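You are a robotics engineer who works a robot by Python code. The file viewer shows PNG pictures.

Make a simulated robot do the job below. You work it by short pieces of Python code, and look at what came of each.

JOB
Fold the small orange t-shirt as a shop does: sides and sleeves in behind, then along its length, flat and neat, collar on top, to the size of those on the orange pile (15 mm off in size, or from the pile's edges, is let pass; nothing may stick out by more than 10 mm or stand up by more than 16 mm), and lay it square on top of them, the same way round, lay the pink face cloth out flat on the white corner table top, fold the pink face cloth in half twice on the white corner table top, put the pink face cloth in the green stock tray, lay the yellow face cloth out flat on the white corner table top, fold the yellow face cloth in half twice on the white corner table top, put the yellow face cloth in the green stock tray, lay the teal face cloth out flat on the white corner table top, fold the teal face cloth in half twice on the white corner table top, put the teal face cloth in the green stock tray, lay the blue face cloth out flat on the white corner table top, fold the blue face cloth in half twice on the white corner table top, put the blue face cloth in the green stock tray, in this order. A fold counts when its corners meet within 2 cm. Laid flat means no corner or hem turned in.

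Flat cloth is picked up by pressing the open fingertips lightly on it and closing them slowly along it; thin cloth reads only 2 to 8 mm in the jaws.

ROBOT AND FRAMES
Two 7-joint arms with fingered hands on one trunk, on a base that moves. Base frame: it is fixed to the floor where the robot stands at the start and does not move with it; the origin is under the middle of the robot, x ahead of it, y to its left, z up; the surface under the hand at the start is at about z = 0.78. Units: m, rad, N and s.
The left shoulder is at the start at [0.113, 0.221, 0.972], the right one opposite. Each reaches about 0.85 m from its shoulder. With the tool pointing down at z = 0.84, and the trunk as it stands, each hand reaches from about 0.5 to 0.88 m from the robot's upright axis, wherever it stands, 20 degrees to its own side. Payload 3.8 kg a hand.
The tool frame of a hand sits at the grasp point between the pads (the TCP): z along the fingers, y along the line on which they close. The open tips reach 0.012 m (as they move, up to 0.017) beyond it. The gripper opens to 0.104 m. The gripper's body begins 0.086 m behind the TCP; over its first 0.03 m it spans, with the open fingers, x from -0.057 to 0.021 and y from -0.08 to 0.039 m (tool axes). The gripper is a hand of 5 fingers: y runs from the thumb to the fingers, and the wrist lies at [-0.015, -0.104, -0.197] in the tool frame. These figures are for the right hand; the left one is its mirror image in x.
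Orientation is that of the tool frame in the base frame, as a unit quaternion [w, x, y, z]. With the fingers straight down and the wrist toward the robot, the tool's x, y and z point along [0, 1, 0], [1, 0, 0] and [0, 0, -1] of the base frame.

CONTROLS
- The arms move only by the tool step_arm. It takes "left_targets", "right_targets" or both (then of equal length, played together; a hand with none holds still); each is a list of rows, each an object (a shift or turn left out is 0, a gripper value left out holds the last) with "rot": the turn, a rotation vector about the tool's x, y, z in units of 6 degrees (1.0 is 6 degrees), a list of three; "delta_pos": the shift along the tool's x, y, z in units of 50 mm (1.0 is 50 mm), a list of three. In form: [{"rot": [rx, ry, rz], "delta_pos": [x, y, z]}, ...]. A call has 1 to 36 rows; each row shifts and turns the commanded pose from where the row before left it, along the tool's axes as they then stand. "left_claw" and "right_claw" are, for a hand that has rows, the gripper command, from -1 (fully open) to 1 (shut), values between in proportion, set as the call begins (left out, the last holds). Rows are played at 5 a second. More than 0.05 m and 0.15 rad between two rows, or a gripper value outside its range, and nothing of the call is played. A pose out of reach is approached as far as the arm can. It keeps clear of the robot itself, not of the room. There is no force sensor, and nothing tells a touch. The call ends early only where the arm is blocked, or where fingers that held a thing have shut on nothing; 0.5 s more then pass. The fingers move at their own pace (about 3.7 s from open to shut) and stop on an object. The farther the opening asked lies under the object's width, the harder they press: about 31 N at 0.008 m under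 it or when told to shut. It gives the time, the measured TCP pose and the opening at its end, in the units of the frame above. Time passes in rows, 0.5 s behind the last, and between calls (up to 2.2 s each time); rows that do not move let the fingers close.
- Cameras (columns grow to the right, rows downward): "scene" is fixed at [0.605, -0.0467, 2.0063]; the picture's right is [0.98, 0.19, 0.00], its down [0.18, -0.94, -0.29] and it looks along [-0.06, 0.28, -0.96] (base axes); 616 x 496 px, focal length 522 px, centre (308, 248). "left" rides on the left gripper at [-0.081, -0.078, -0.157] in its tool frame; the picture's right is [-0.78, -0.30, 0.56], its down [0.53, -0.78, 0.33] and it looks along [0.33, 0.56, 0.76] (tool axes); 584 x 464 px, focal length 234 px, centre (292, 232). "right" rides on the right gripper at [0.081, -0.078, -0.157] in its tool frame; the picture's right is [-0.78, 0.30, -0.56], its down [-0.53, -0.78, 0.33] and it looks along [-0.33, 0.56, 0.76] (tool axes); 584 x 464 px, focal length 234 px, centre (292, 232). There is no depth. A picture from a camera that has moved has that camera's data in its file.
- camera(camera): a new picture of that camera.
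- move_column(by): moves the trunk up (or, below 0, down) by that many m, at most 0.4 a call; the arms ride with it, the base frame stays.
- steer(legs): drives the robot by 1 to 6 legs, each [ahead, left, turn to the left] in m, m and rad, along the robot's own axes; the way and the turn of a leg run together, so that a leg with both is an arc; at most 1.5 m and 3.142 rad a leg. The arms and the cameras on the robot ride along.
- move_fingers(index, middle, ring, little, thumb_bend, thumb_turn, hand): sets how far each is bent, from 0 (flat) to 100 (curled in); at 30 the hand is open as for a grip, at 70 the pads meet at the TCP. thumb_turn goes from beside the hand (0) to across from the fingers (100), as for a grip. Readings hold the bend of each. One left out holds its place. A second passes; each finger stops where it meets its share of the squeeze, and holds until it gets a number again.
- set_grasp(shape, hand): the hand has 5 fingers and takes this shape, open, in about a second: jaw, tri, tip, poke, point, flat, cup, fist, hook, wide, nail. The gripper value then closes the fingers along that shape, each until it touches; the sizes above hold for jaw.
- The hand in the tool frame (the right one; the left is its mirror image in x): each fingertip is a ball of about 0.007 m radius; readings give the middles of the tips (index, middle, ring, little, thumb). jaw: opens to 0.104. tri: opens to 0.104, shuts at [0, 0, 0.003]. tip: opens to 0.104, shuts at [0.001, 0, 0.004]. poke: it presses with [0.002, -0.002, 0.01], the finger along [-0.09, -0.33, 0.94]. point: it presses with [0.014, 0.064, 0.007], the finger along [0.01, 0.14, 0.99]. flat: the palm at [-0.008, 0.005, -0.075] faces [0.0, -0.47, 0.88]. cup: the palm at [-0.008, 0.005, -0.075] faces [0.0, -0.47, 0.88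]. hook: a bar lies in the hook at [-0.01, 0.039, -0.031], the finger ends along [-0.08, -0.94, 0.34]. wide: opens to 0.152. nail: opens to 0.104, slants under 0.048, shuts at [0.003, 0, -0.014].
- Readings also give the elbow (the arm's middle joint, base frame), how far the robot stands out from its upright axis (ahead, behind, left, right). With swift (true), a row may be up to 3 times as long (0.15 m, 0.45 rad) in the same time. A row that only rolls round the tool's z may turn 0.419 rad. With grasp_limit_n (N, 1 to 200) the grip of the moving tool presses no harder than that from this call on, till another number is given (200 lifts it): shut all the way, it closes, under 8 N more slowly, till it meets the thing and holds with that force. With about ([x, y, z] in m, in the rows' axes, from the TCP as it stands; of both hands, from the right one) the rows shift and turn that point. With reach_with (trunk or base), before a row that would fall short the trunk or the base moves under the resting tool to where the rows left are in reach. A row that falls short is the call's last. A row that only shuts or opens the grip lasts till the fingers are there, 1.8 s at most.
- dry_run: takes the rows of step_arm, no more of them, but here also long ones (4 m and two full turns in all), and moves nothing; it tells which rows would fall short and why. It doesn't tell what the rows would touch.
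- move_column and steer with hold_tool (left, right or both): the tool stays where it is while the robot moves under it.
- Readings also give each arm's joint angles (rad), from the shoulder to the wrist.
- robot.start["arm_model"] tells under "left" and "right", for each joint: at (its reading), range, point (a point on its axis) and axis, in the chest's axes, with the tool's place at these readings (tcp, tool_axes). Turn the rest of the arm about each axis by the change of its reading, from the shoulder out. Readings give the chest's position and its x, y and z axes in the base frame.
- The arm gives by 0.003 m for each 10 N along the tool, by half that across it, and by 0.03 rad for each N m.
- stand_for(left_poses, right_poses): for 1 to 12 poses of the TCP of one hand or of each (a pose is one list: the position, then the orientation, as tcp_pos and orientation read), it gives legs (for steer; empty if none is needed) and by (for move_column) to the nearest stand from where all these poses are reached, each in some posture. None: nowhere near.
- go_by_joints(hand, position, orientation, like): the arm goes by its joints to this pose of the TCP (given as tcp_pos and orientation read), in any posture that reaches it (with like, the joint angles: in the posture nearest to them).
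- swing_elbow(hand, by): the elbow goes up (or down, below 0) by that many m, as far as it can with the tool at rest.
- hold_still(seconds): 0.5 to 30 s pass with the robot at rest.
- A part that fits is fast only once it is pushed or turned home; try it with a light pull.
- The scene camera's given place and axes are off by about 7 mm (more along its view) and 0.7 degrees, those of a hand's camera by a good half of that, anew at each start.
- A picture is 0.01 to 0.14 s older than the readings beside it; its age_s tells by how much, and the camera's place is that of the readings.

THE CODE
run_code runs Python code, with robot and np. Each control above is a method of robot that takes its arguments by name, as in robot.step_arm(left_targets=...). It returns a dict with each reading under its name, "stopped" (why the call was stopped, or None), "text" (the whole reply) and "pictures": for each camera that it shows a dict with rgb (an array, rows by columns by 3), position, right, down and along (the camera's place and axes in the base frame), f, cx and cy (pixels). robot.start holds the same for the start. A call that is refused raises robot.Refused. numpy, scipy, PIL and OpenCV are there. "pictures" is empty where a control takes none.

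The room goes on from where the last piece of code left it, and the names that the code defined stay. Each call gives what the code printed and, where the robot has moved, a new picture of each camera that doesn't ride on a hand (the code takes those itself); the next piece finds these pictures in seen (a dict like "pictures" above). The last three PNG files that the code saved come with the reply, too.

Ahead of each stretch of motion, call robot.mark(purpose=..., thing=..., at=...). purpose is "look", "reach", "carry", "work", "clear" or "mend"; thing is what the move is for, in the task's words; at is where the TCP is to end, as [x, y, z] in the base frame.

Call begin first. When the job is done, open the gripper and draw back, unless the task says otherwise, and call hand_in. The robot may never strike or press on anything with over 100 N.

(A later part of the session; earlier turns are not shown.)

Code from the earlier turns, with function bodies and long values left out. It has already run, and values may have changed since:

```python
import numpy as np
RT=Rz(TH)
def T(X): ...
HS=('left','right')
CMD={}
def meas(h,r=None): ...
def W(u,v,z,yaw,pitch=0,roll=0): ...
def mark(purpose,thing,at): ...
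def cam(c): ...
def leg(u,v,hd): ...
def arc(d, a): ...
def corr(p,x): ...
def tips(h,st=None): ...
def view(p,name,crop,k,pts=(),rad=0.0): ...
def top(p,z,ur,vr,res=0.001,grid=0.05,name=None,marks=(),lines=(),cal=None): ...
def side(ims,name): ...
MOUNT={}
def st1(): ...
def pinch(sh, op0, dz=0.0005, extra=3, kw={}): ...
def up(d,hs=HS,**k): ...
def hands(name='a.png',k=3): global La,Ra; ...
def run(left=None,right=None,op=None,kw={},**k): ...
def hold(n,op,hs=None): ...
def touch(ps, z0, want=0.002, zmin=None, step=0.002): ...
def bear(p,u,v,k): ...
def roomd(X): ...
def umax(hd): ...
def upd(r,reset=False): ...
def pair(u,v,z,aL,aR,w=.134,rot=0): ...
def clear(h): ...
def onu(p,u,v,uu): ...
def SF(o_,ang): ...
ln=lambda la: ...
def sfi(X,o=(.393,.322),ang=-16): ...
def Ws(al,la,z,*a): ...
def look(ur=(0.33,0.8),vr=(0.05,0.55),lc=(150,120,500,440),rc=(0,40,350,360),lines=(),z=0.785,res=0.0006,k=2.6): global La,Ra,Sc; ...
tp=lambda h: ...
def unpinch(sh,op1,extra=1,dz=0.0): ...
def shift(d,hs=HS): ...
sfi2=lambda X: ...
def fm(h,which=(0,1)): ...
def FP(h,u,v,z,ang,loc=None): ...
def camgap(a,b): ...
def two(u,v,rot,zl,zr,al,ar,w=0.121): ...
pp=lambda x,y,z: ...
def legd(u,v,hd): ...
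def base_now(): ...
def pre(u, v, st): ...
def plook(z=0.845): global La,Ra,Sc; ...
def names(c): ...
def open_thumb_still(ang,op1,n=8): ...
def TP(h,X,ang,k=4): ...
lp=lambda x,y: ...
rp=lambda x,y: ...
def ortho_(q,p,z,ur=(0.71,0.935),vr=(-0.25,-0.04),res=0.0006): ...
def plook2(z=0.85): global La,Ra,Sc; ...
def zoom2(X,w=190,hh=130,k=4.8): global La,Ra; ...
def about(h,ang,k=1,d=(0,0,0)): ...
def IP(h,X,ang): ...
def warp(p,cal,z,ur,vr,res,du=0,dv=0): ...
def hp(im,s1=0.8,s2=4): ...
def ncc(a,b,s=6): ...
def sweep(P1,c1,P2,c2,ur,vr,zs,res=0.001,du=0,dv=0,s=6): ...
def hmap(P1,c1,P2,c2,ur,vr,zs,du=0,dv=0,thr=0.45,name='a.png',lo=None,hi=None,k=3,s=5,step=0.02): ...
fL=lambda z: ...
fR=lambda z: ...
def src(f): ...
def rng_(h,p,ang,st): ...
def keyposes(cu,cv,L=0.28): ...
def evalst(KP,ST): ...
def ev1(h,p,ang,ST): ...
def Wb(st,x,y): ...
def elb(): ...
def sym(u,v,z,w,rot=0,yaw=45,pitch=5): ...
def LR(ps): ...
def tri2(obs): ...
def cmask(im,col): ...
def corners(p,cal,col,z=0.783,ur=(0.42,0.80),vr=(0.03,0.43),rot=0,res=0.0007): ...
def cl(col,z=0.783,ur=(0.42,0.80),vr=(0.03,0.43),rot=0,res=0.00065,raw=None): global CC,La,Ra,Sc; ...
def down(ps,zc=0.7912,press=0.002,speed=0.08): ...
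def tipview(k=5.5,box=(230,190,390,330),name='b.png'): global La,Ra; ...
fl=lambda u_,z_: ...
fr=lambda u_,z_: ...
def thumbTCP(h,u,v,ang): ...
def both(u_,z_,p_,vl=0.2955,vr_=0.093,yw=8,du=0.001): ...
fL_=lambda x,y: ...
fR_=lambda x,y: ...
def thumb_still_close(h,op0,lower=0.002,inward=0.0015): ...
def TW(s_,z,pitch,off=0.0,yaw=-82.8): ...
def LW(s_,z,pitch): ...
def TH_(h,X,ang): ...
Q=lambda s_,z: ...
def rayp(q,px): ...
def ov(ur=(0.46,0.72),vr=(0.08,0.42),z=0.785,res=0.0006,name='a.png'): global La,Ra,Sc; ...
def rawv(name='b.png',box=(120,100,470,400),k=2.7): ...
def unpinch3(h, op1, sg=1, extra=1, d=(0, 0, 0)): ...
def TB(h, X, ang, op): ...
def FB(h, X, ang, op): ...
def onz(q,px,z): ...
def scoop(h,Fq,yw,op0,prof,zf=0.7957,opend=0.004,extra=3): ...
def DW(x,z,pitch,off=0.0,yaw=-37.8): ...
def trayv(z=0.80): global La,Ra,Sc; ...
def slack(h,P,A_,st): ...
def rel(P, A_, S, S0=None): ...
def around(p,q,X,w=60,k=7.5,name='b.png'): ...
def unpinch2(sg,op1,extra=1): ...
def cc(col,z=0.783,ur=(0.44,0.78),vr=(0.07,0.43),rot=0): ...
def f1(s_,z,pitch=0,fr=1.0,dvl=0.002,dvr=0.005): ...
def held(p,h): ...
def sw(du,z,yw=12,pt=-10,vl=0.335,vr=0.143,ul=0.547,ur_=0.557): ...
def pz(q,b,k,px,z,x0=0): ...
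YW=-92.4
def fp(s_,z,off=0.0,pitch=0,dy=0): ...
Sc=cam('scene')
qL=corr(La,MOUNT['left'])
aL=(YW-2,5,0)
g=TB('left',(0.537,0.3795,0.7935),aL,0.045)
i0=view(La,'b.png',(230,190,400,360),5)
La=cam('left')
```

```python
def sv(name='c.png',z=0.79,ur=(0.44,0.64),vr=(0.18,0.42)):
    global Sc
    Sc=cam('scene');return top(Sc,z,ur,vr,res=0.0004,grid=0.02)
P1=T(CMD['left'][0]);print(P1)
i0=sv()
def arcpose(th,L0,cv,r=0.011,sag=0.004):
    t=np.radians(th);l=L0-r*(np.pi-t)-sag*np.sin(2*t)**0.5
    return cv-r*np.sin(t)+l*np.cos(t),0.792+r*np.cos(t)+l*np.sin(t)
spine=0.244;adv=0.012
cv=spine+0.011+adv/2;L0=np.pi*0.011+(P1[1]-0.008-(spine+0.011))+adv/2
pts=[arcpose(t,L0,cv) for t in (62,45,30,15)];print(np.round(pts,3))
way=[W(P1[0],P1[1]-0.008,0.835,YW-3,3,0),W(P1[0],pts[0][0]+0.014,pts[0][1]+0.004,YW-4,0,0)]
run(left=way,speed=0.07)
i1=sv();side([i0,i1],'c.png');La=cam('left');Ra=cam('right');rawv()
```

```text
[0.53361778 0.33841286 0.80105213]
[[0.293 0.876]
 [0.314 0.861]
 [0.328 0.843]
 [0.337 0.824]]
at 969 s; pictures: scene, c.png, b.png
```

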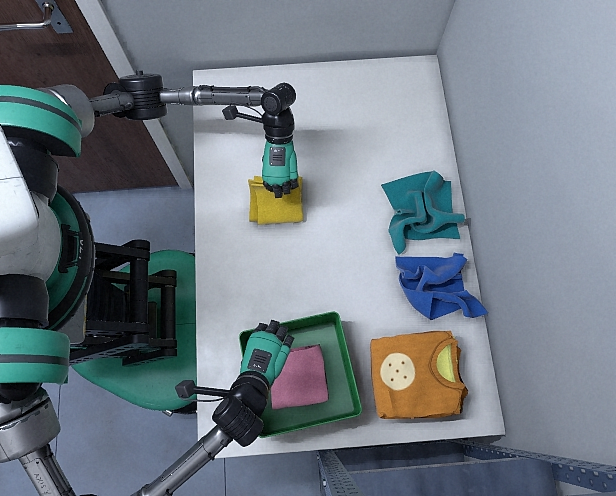

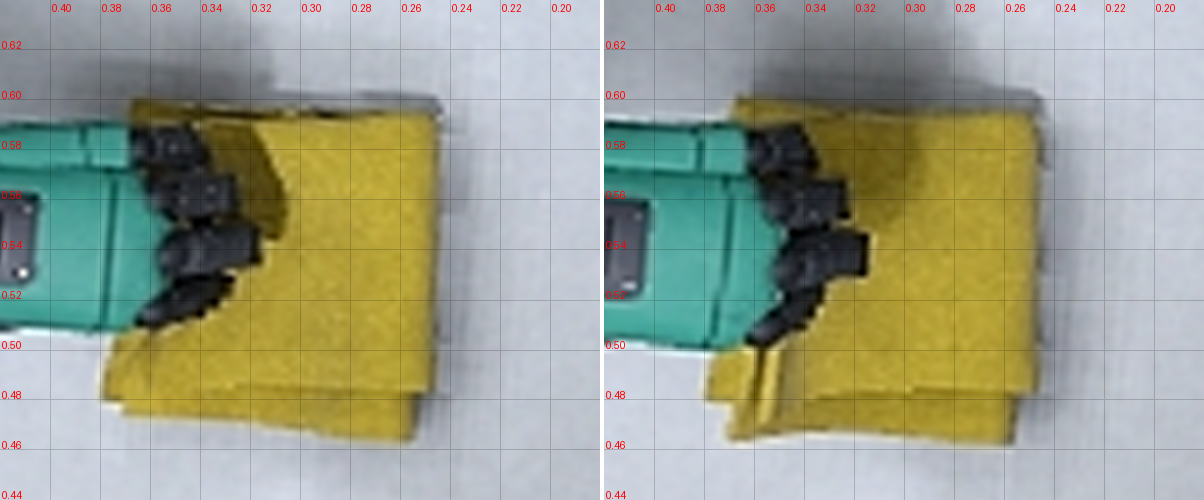

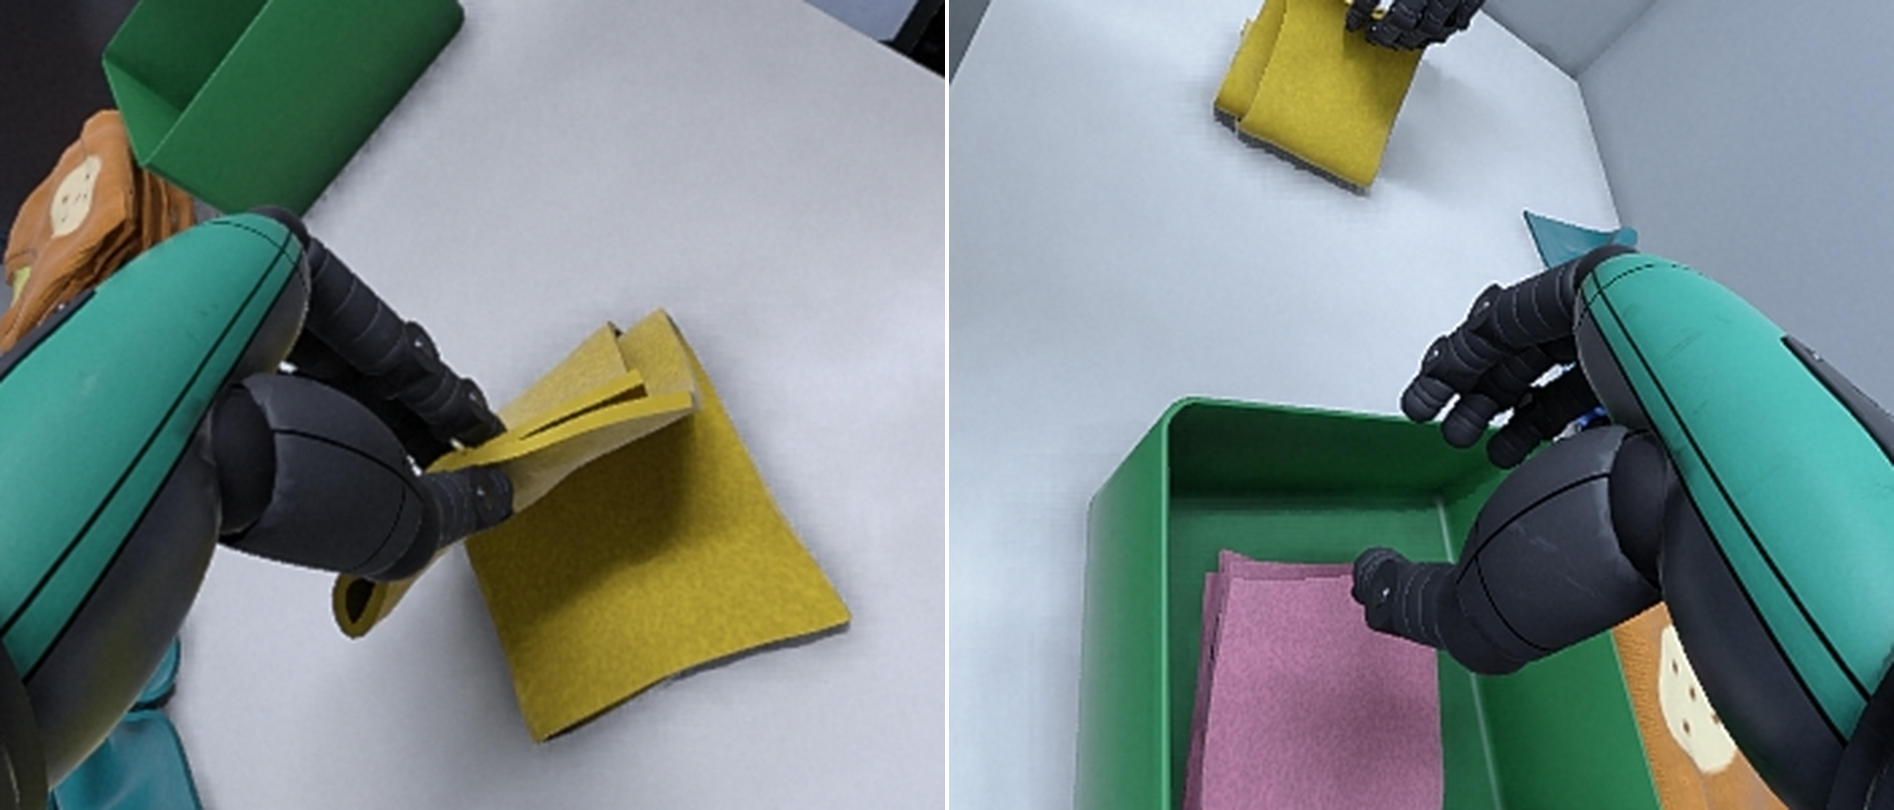

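```python
u_=P1[0]
run(left=[W(u_,0.326,0.866,YW-6,2,0),W(u_,0.339,0.85,YW-7,4,0),W(u_,0.348,0.83,YW-7,6,0),W(u_,0.351,0.811,YW-7,6,0)],speed=0.05)
ov(res=0.0004,z=0.79,ur=(0.44,0.64),vr=(0.18,0.42));rawv()
```

```text
at 971 s; pictures: scene, a.png, b.png
```

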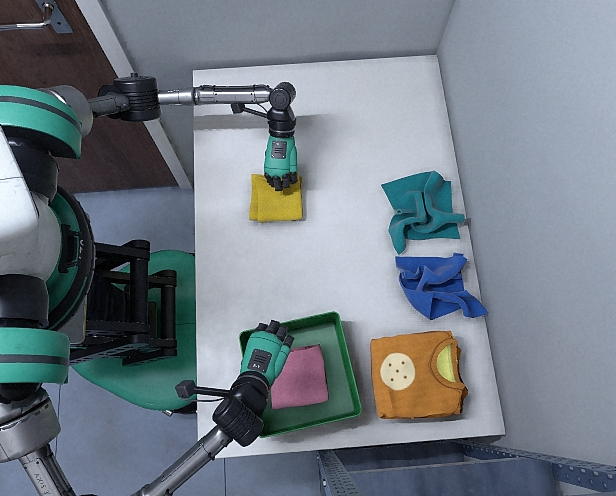

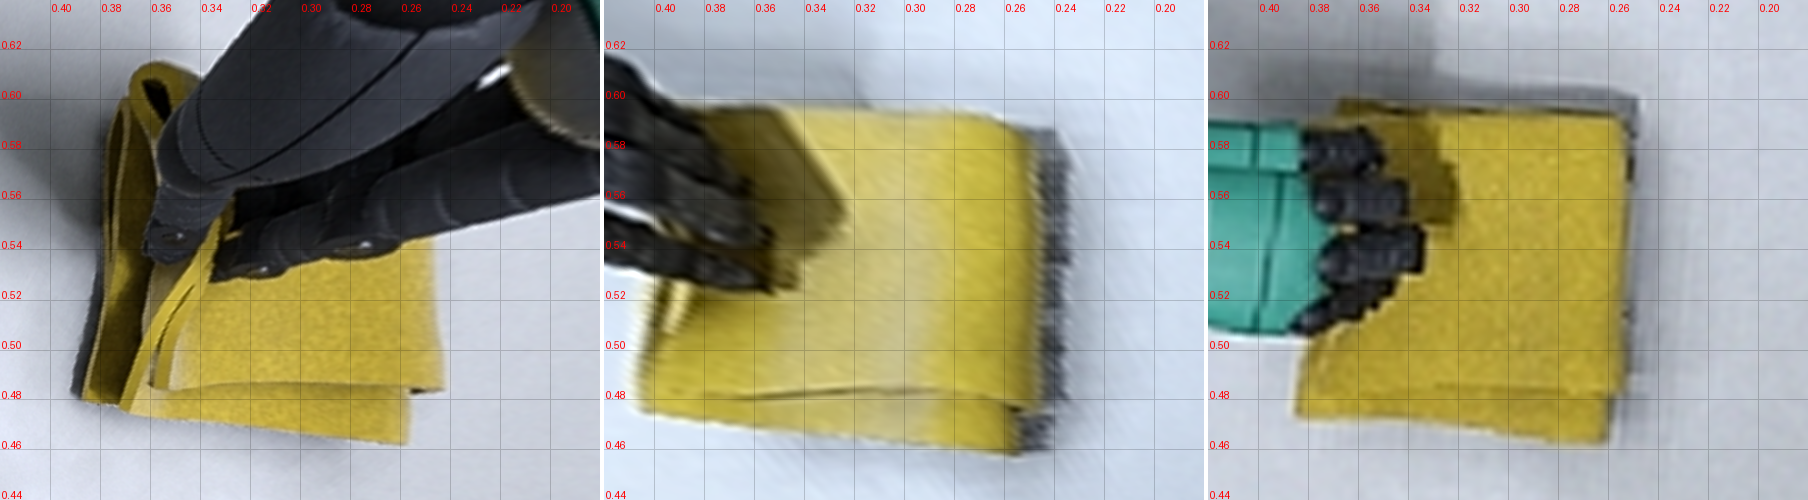

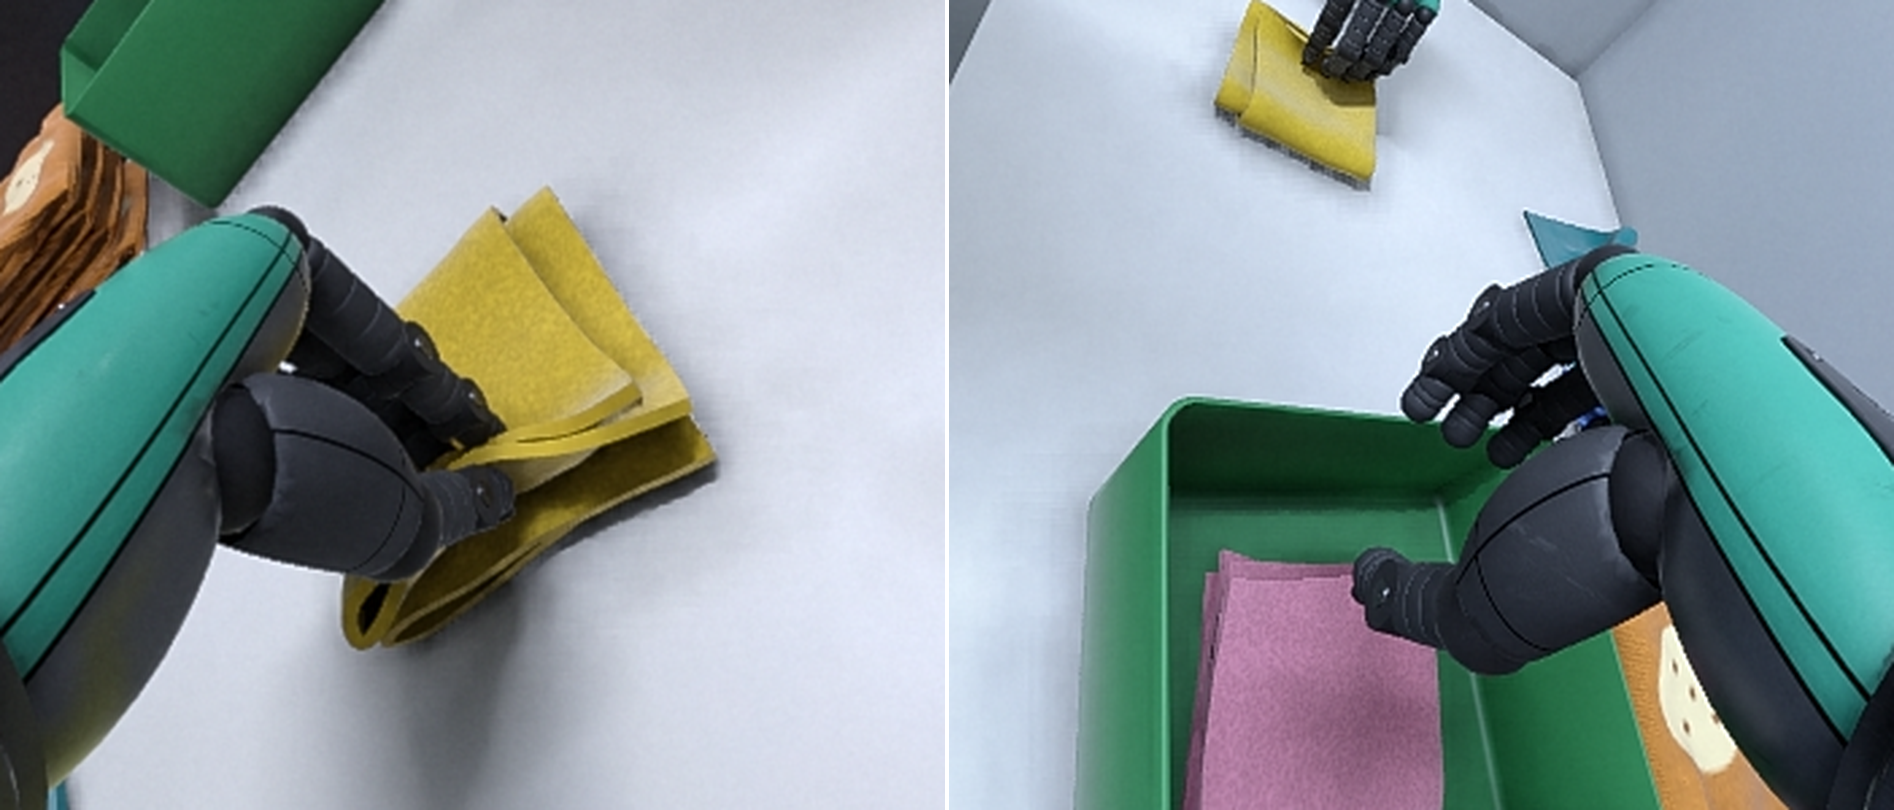

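```python
unpinch3('left',0.04)
p=T(CMD['left'][0])
mark('clear','yellow face cloth',W(p[0]-0.01,p[1],0.84,-80,0,0))
run(left=[W(p[0],p[1]+0.006,0.826,YW-5,4,0),W(p[0]-0.015,p[1]+0.006,0.843,-82,0,0)],speed=0.07)
ov(res=0.0004,z=0.79,ur=(0.44,0.64),vr=(0.18,0.42))
qL=corr(La,MOUNT['left']);i1,b1=around(La,qL,(0.485,0.375,0.79),36,12.5);print(b1)
```

```text
(np.int64(323), np.int64(232), np.int64(395), np.int64(304))
at 974 s; pictures: scene, a.png, b.png
```

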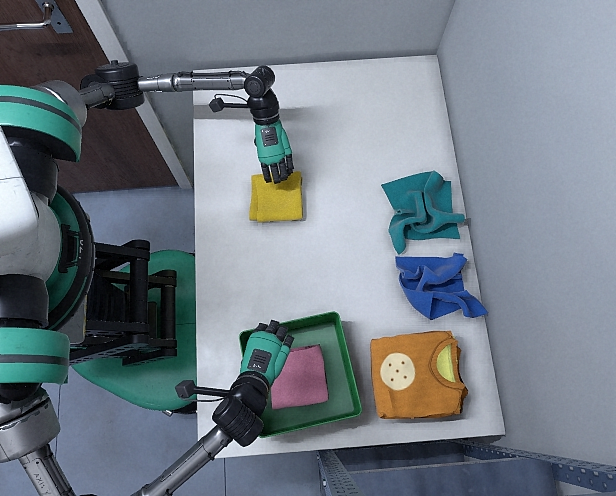

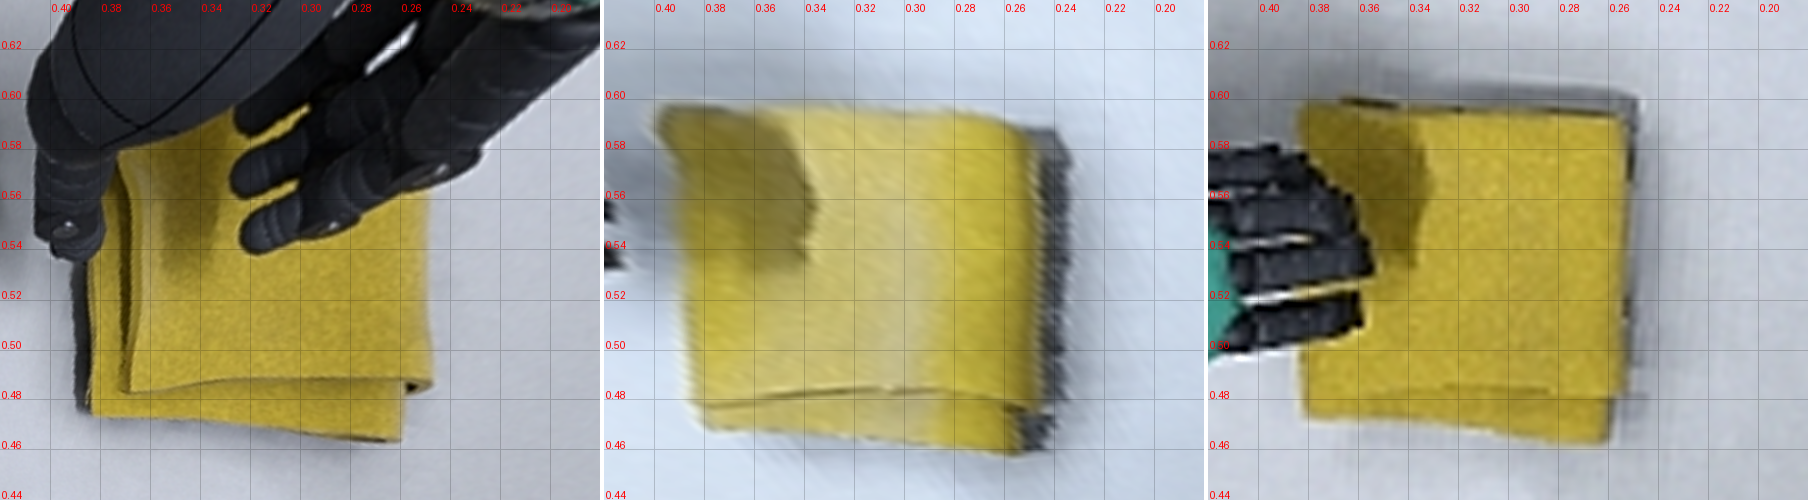

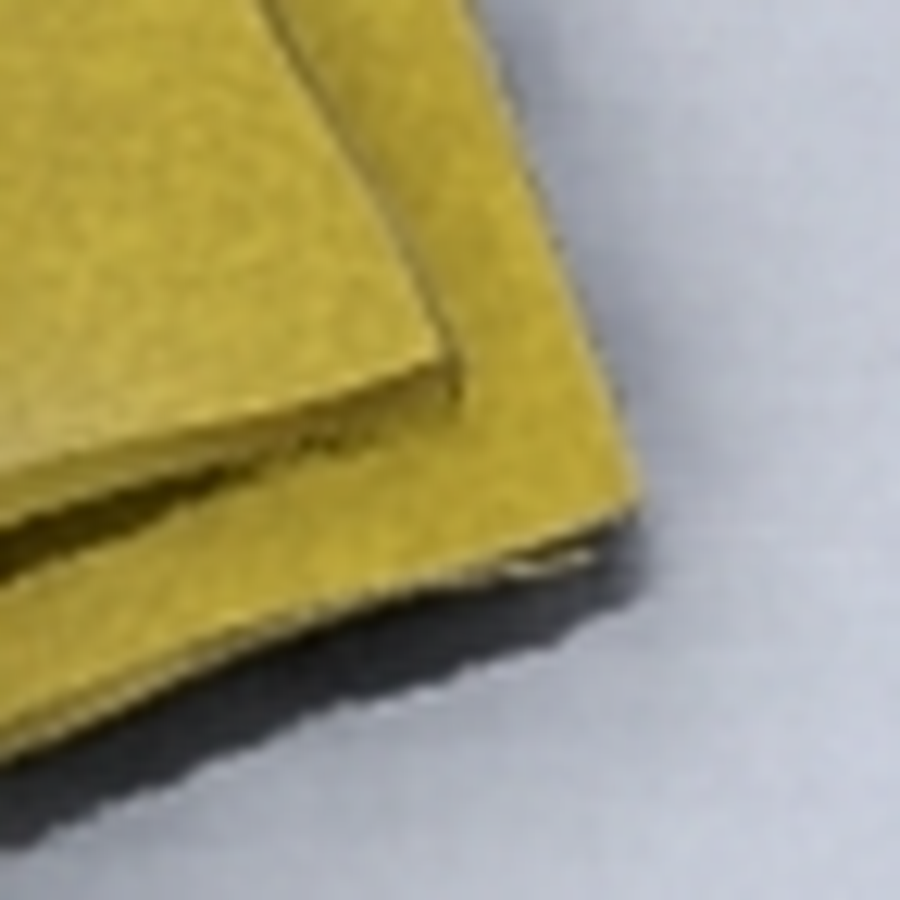

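```python
for nm,px,z in (('4',(448,365),0.7965),('3',(640,505),0.791),('2',(598,560),0.786)): print(nm,pz(qL,b1,12.5,px,z))
```

```text
4 [0.4817 0.3709 0.7965]
3 [0.4736 0.3836 0.791 ]
2 [0.4788 0.3848 0.786 ]
at 974 s; pictures: none, as the robot has not moved
```

```python
ERR={h:meas(h)[0]-CMD[h][0] for h in HS}
a0=(-47,-1,0);F0_=(0.511,0.3365)
mark('reach','yellow face cloth',FB('left',(*F0_,0.797),a0,0.05))
run(left=[FB('left',(F0_[0]+0.003,F0_[1]+0.003,0.83),(-62,-1,0),0.05),FB('left',(*F0_,0.812),a0,0.05)],op={'left':0.05},speed=0.08)
ERR={h:meas(h)[0]-CMD[h][0] for h in HS};zf=0.7948
run(left=[FB('left',(*F0_,zf),a0,0.05)],speed=0.04);st1()
mark('carry','yellow face cloth',FB('left',(0.335,0.23,0.796),(-22,0,0),0.05))
run(left=[FB('left',(0.503,0.322,zf),(-38,-1,0),0.05),FB('left',(0.499,0.298,zf),(-29,-1,0),0.05),FB('left',(0.498,0.275,zf),(-22,-1,0),0.05)],speed=0.05);st1();elb()
ov(res=0.0005,z=0.79,ur=(0.42,0.68),vr=(0.13,0.40))
```

```text
l cz 0.7989 err [ 0.4 -2.   1.8] op 0.049 tipz [0.796  0.7966 0.7984] b [51.0, 51.0, 51.0, 51.0, 51.0, 100.0] | r cz 0.9600 err [ 0.4 -1.  -0.4] op 0.0408 tipz [0.9593 0.9601 0.9527] b [55.0, 55.0, 55.0, 54.0, 55.0, 100.0]
l cz 0.7989 err [ 0.5 -1.   2.2] op 0.0496 tipz [0.7963 0.7968 0.7989] b [50.0, 50.0, 51.0, 51.0, 50.0, 100.0] | r cz 0.9600 err [ 0.4 -1.  -0.3] op 0.0408 tipz [0.9594 0.9602 0.9528] b [55.0, 55.0, 55.0, 54.0, 55.0, 100.0]
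l elbow [0.1   0.495 0.924] r elbow [ 0.185 -0.363  1.05 ]
at 979 s; pictures: scene, a.png
```

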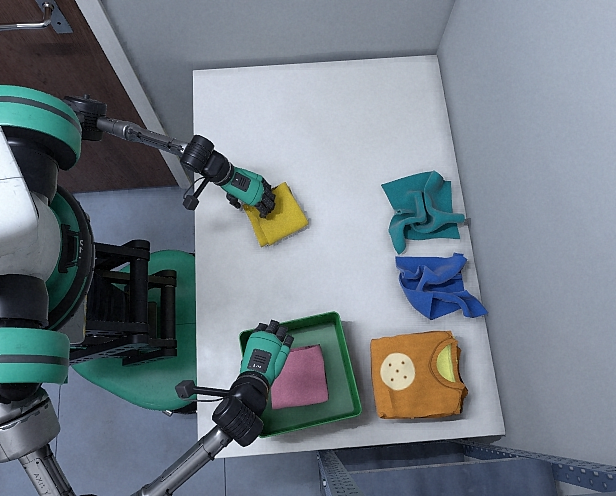

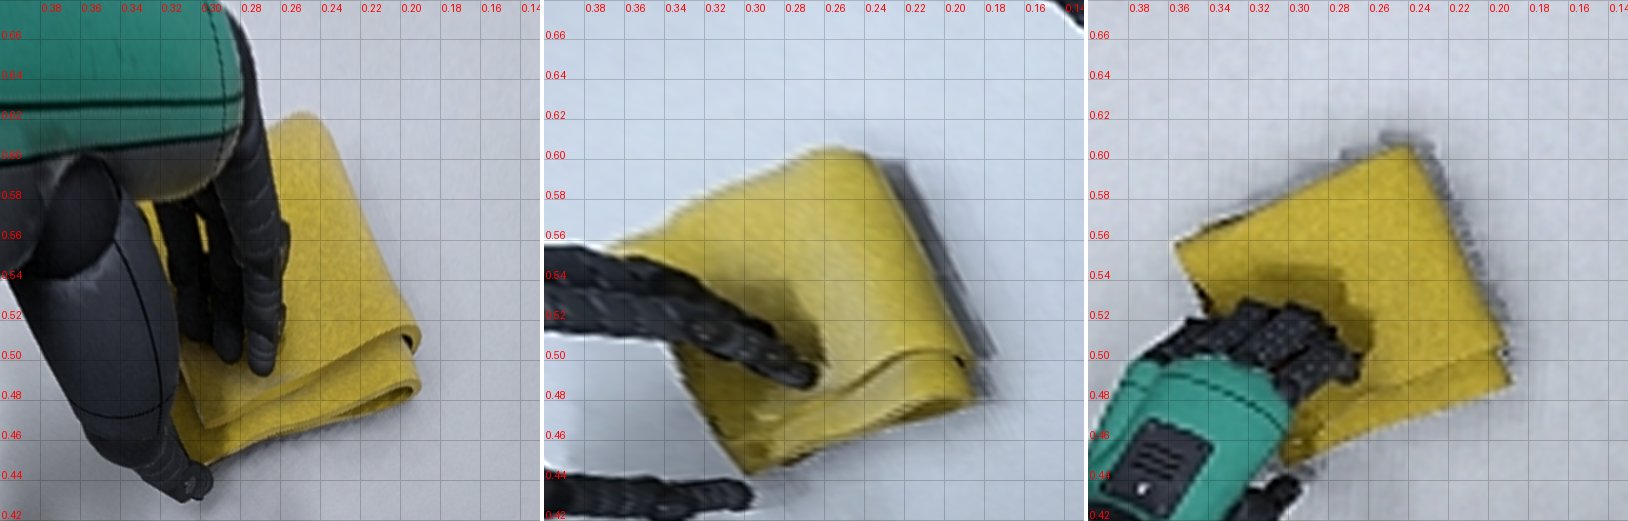

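```python
import inspect
ov(ur=(0.40,0.66),vr=(0.14,0.40),z=0.797,res=0.0005); rawv(); st1(); print(base_now()); print(tips('left')@RT)
```

```text
l cz 0.7989 err [ 0.5 -1.   2.2] op 0.0496 tipz [0.7963 0.7968 0.7989] b [50.0, 50.0, 51.0, 51.0, 50.0, 100.0] | r cz 0.9600 err [ 0.4 -1.  -0.3] op 0.0408 tipz [0.9594 0.9602 0.9528] b [55.0, 55.0, 55.0, 54.0, 55.0, 100.0]
(np.float64(0.054236192481249196), np.float64(0.11249749075040245), np.float64(-0.030139531467771263))
[[0.49456276 0.26898676 0.7962723 ]
 [0.50135616 0.28457933 0.79684783]
 [0.50881679 0.29980042 0.80081111]
 [0.51552612 0.31306791 0.81237694]
 [0.43600158 0.29804117 0.79887199]]
at 979 s; pictures: a.png, b.png
```

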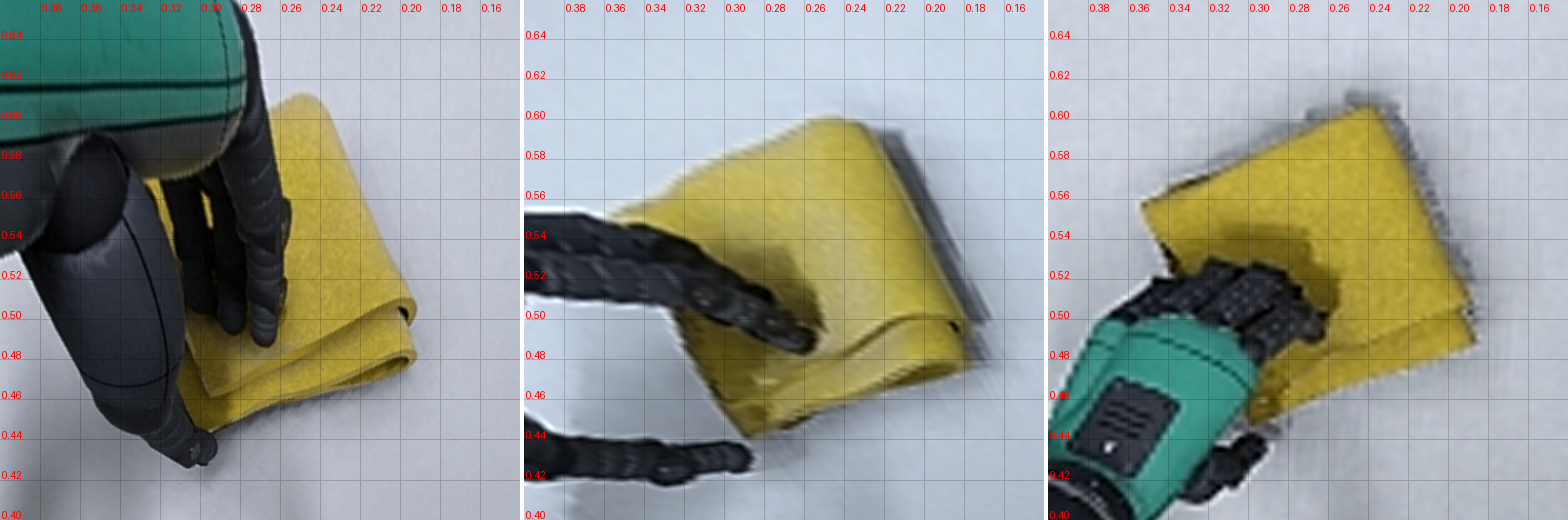

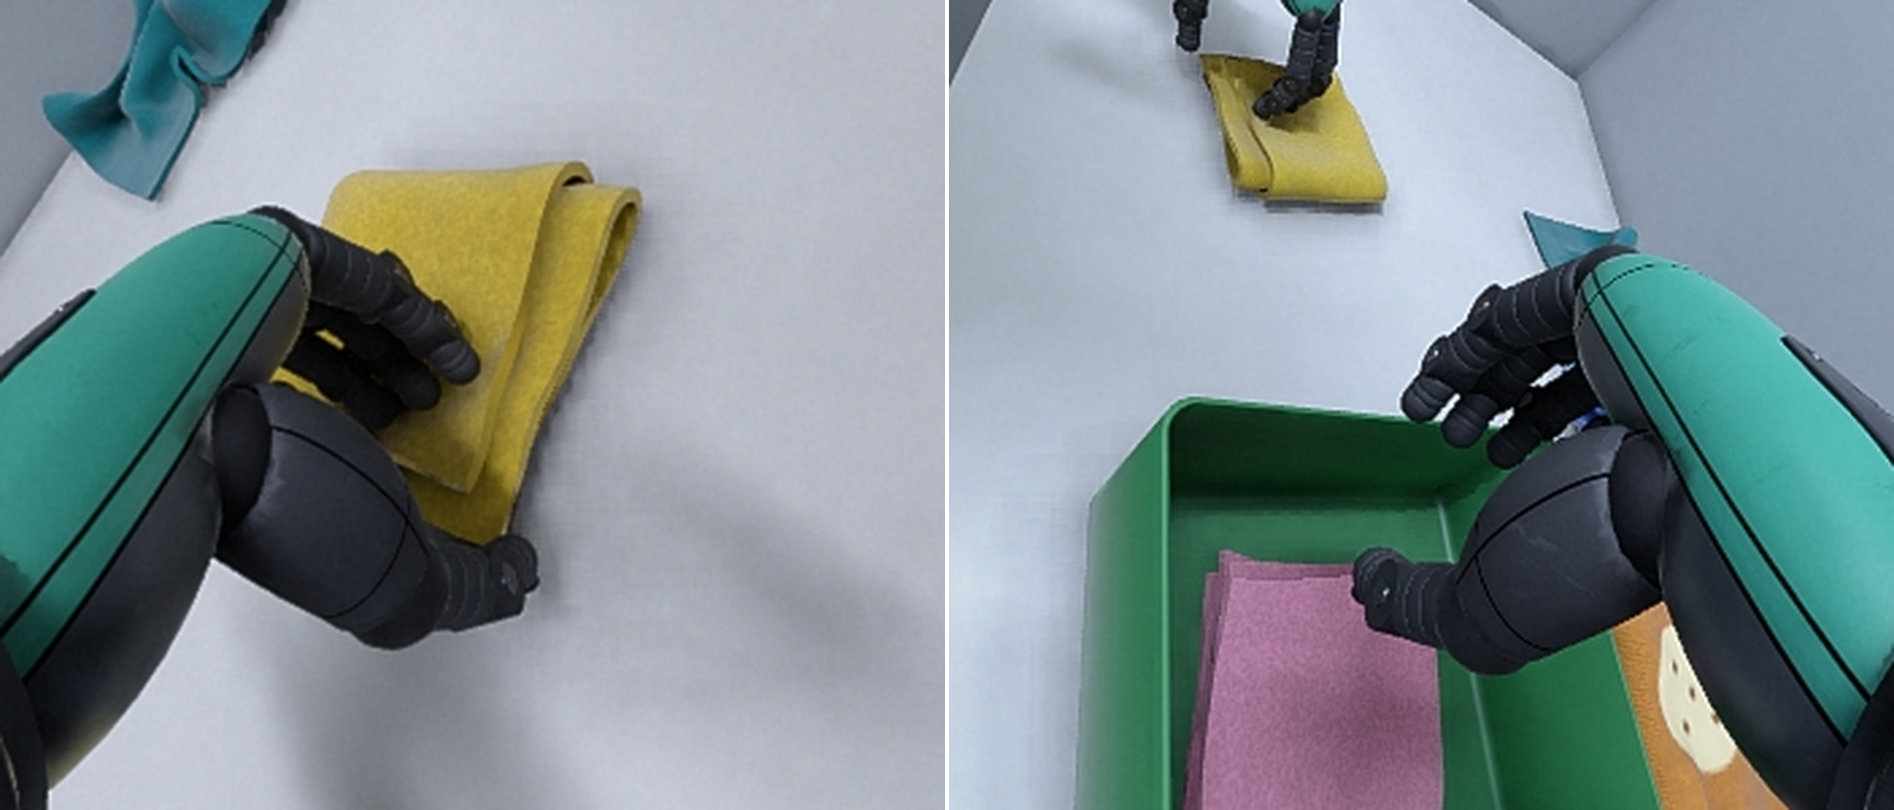

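```python
side([view(La,'b.png',(240,210,360,330),7.5),view(Ra,'b.png',(195,105,285,185),10)],'b.png')
side([top(La,0.79,(0.42,0.52),(0.24,0.34),res=0.00016,grid=0.01,cal=MOUNT['left']),top(Ra,0.79,(0.42,0.52),(0.24,0.34),res=0.00016,grid=0.01,cal=MOUNT['right'])],'a.png')
```

```text
at 979 s; pictures: b.png, a.png
```

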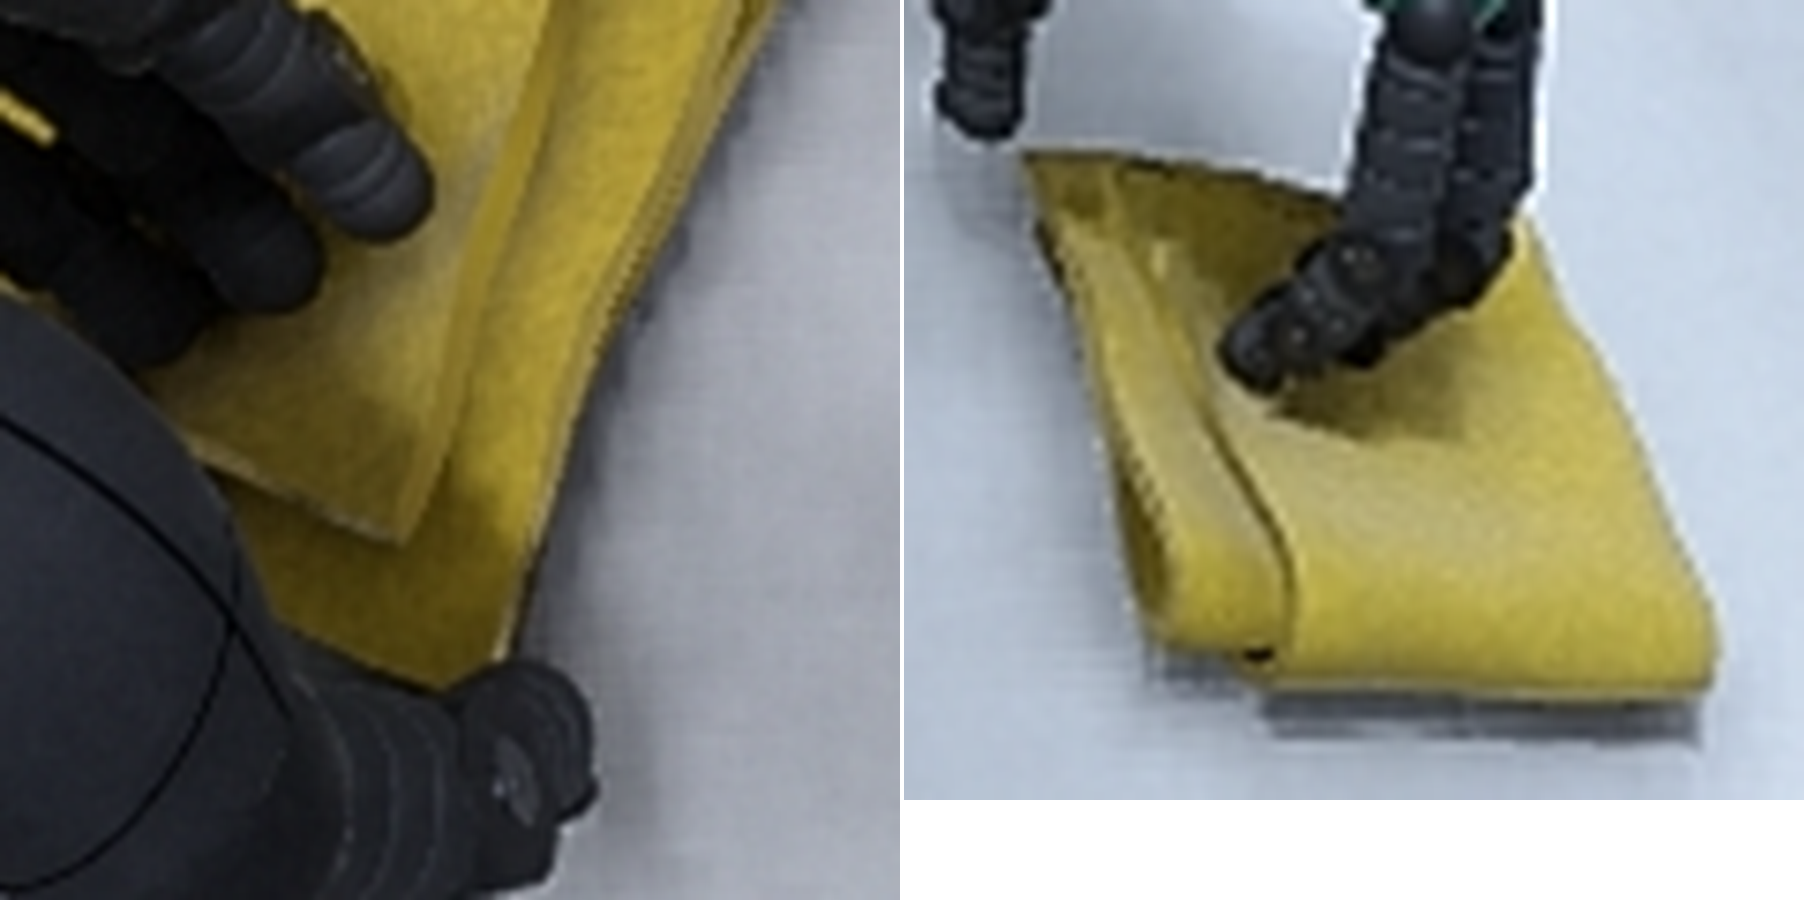

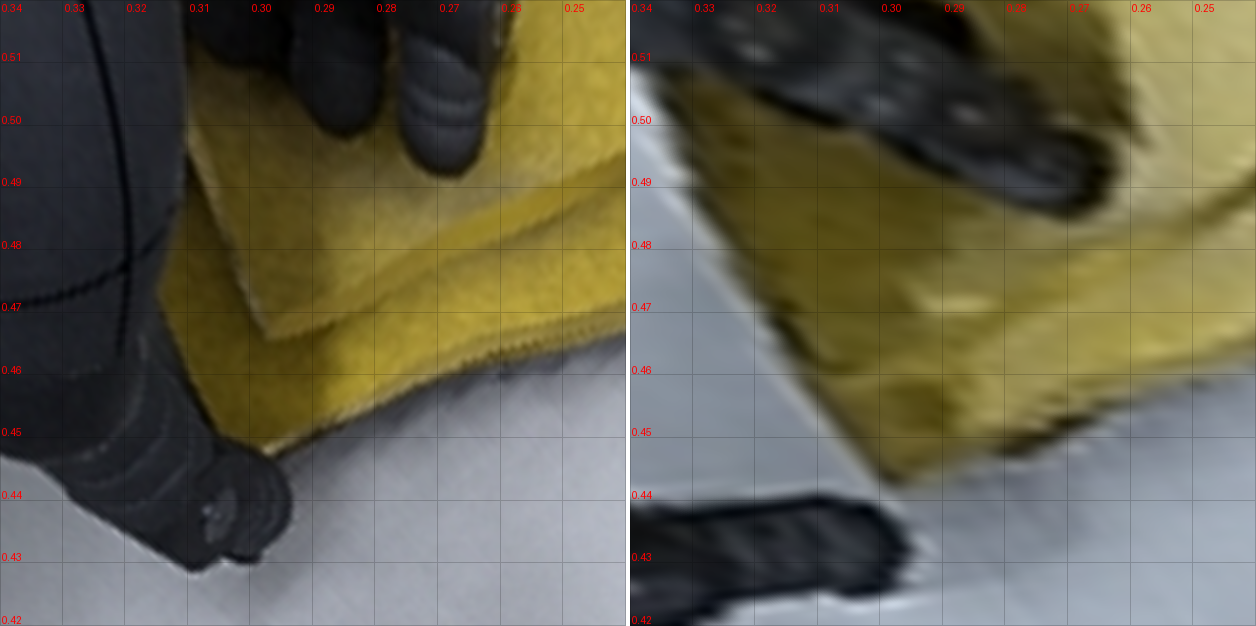

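```python
qL=corr(La,MOUNT['left']);qR=corr(Ra,MOUNT['right'])
for nm,a,b in [('top',(293.3,282.7),(215.6,122)),('top2',(293.3,282.7),(220.6,129.5)),('low',(304,303.3),(206.6,120))]:
    print(nm,tri2([(qL,a),(qR,b)]))
for z in (0.783,0.79,0.795,0.80,0.805):
    print(z,onz(qL,(293.3,282.7),z),onz(qL,(304,303.3),z),onz(qR,(206.6,120),z))
from PIL import Image
import cv2
def avg(c,n=6):
    ps=[cam(c) for i in range(n)];p=dict(ps[0]);p['rgb']=np.mean([q['rgb'].astype(float) for q in ps],0).round().astype(np.uint8);return p
def gam(p,g=0.6):
    q=dict(p);q['rgb']=(255*(p['rgb']/255.)**g).astype(np.uint8);return q
La=avg('left');Ra=avg('right')
side([view(gam(La),'b.png',(250,230,340,320),10),view(gam(Ra),'b.png',(198,110,248,160),18)],'b.png')
```

```text
Traceback (most recent call last):
  File "code410", line 3, in <module>
    print(nm,tri2([(qL,a),(qR,b)]))
             ~~~~^^^^^^^^^^^^^^^^^
  File "code215", line 4, in tri2
    for p,x,y in obs:
        ^^^^^
ValueError: not enough values to unpack (expected 3, got 2)
at 979 s; pictures: none, as the robot has not moved
```

```python
qL=corr(La,MOUNT['left']);qR=corr(Ra,MOUNT['right'])
for nm,a,b in [('top',(293.3,282.7),(215.6,122)),('top2',(293.3,282.7),(220.6,129.5)),('low',(304,303.3),(206.6,120))]:
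    print(nm,tri2([(qL,*a),(qR,*b)]))
for z in (0.783,0.79,0.795,0.80,0.805):
    print(z,onz(qL,(293.3,282.7),z),onz(qL,(304,303.3),z),onz(qR,(206.6,120),z))
def avg(c,n=6):
    ps=[cam(c) for i in range(n)];p=dict(ps[0]);p['rgb']=np.mean([q['rgb'].astype(float) for q in ps],0).round().astype(np.uint8);return p
def gam(p,g=0.6):
    q=dict(p);q['rgb']=(255*(p['rgb']/255.)**g).astype(np.uint8);return q
La=avg('left');Ra=avg('right')
side([view(gam(La),'b.png',(250,230,340,320),10),view(gam(Ra),'b.png',(198,110,248,160),18)],'b.png')
```

```text
top [0.45779176 0.29335101 0.80070285]
top2 [0.47168744 0.30040146 0.78295916]
low [0.44369807 0.30108761 0.79004014]
0.783 [0.47021864 0.29984549 0.783     ] [0.44975112 0.30459551 0.783     ] [0.44276045 0.30864238 0.783     ]
0.79 [0.46600242 0.29755042 0.79      ] [0.44635307 0.30211056 0.79      ] [0.44142446 0.29888561 0.79      ]
0.795 [0.46299083 0.29591108 0.795     ] [0.44392589 0.3003356  0.795     ] [0.44047018 0.29191649 0.795     ]
0.8 [0.45997925 0.29427174 0.8       ] [0.44149871 0.29856064 0.8       ] [0.4395159  0.28494736 0.8       ]
0.805 [0.45696766 0.29263241 0.805     ] [0.43907154 0.29678567 0.805     ] [0.43856162 0.27797824 0.805     ]
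at 979 s; pictures: b.png
```

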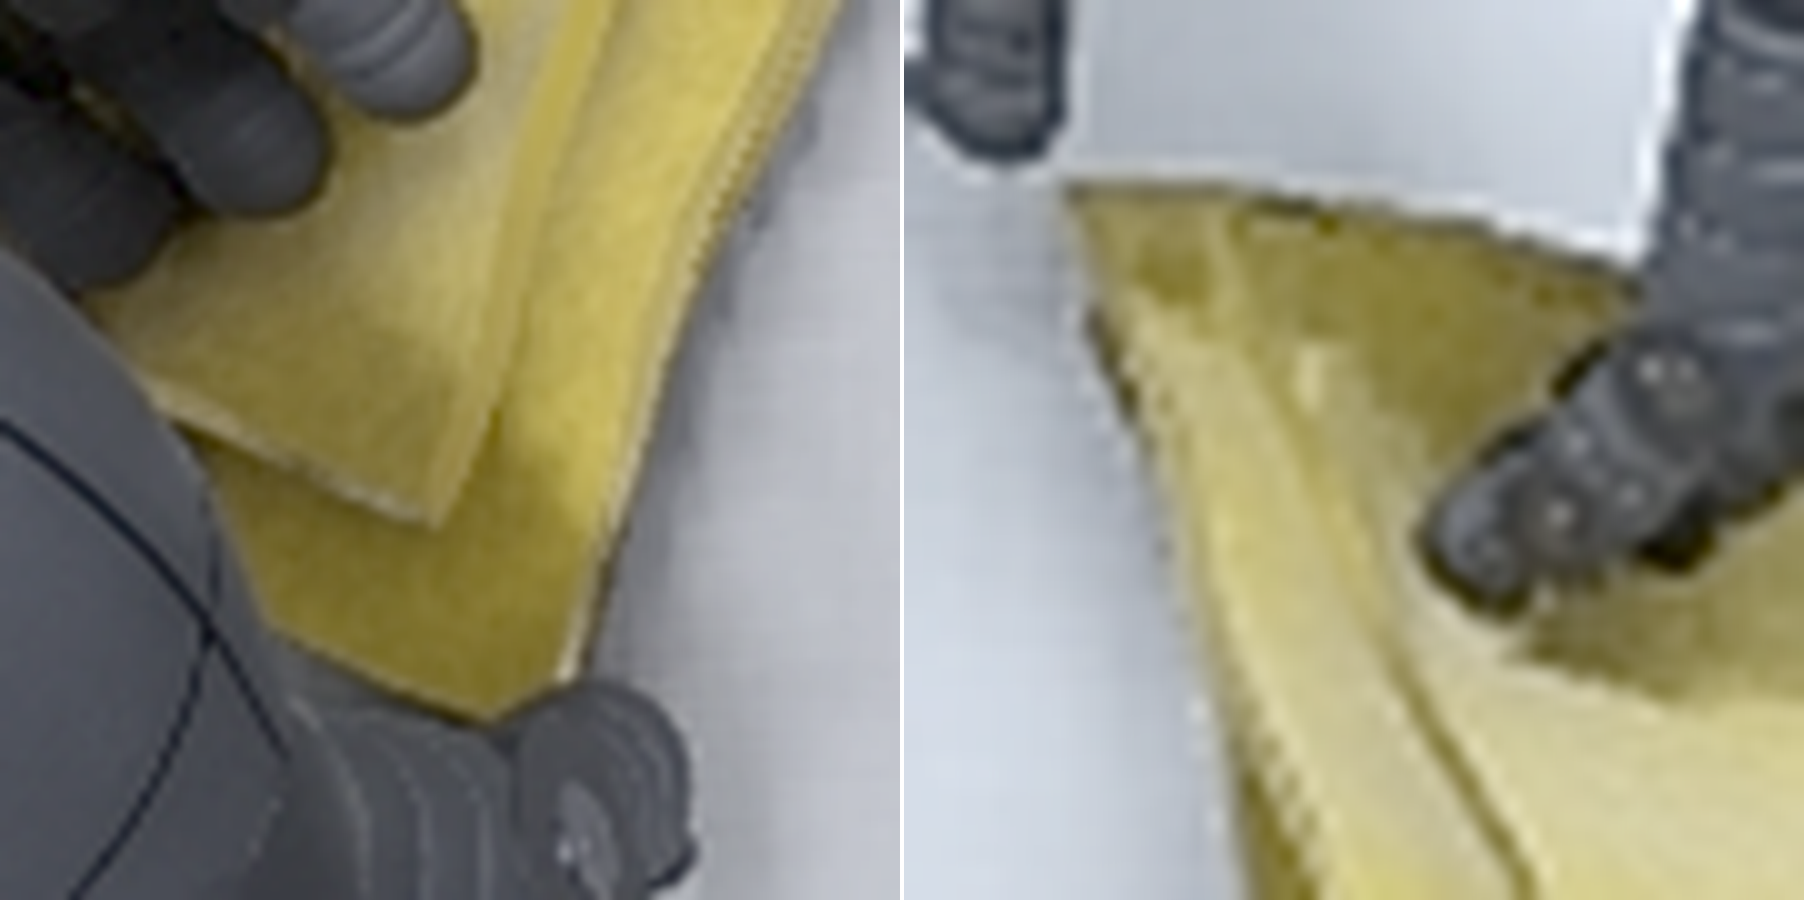

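```python
mark('carry','yellow face cloth',W(0.335,0.23,0.799,-22,-1,0))
d,a=leg(-0.096,0.065,0);print(d,a)
upd(robot.steer(legs=[arc(d,a)]),True);print(base_now());st1();print(tips('left')@RT)
ov(ur=(0.25,0.47),vr=(0.12,0.34),z=0.785,res=0.00043);tipview()
```

```text
[-0.15021119 -0.04757651  0.        ] 0.0005260340591211055
(np.float64(-0.09312427553310629), np.float64(0.0642221091714847), np.float64(0.08445202755839354))
l cz 0.8011 err [0. 0. 0.] op 0.0505 tipz [0.7979 0.7975 0.7989] b [52.0, 51.0, 51.0, 51.0, 50.0, 100.0] | r cz 0.9596 err [0. 0. 0.] op 0.0408 tipz [0.9593 0.9601 0.9527] b [55.0, 55.0, 55.0, 54.0, 55.0, 100.0]
[[0.34578733 0.21901168 0.79786643]
 [0.35286321 0.23534927 0.79754219]
 [0.36008296 0.25055246 0.80080995]
 [0.36686726 0.26378238 0.81237508]
 [0.28725895 0.24920435 0.79887183]]
at 985 s; pictures: scene, a.png, b.png
```

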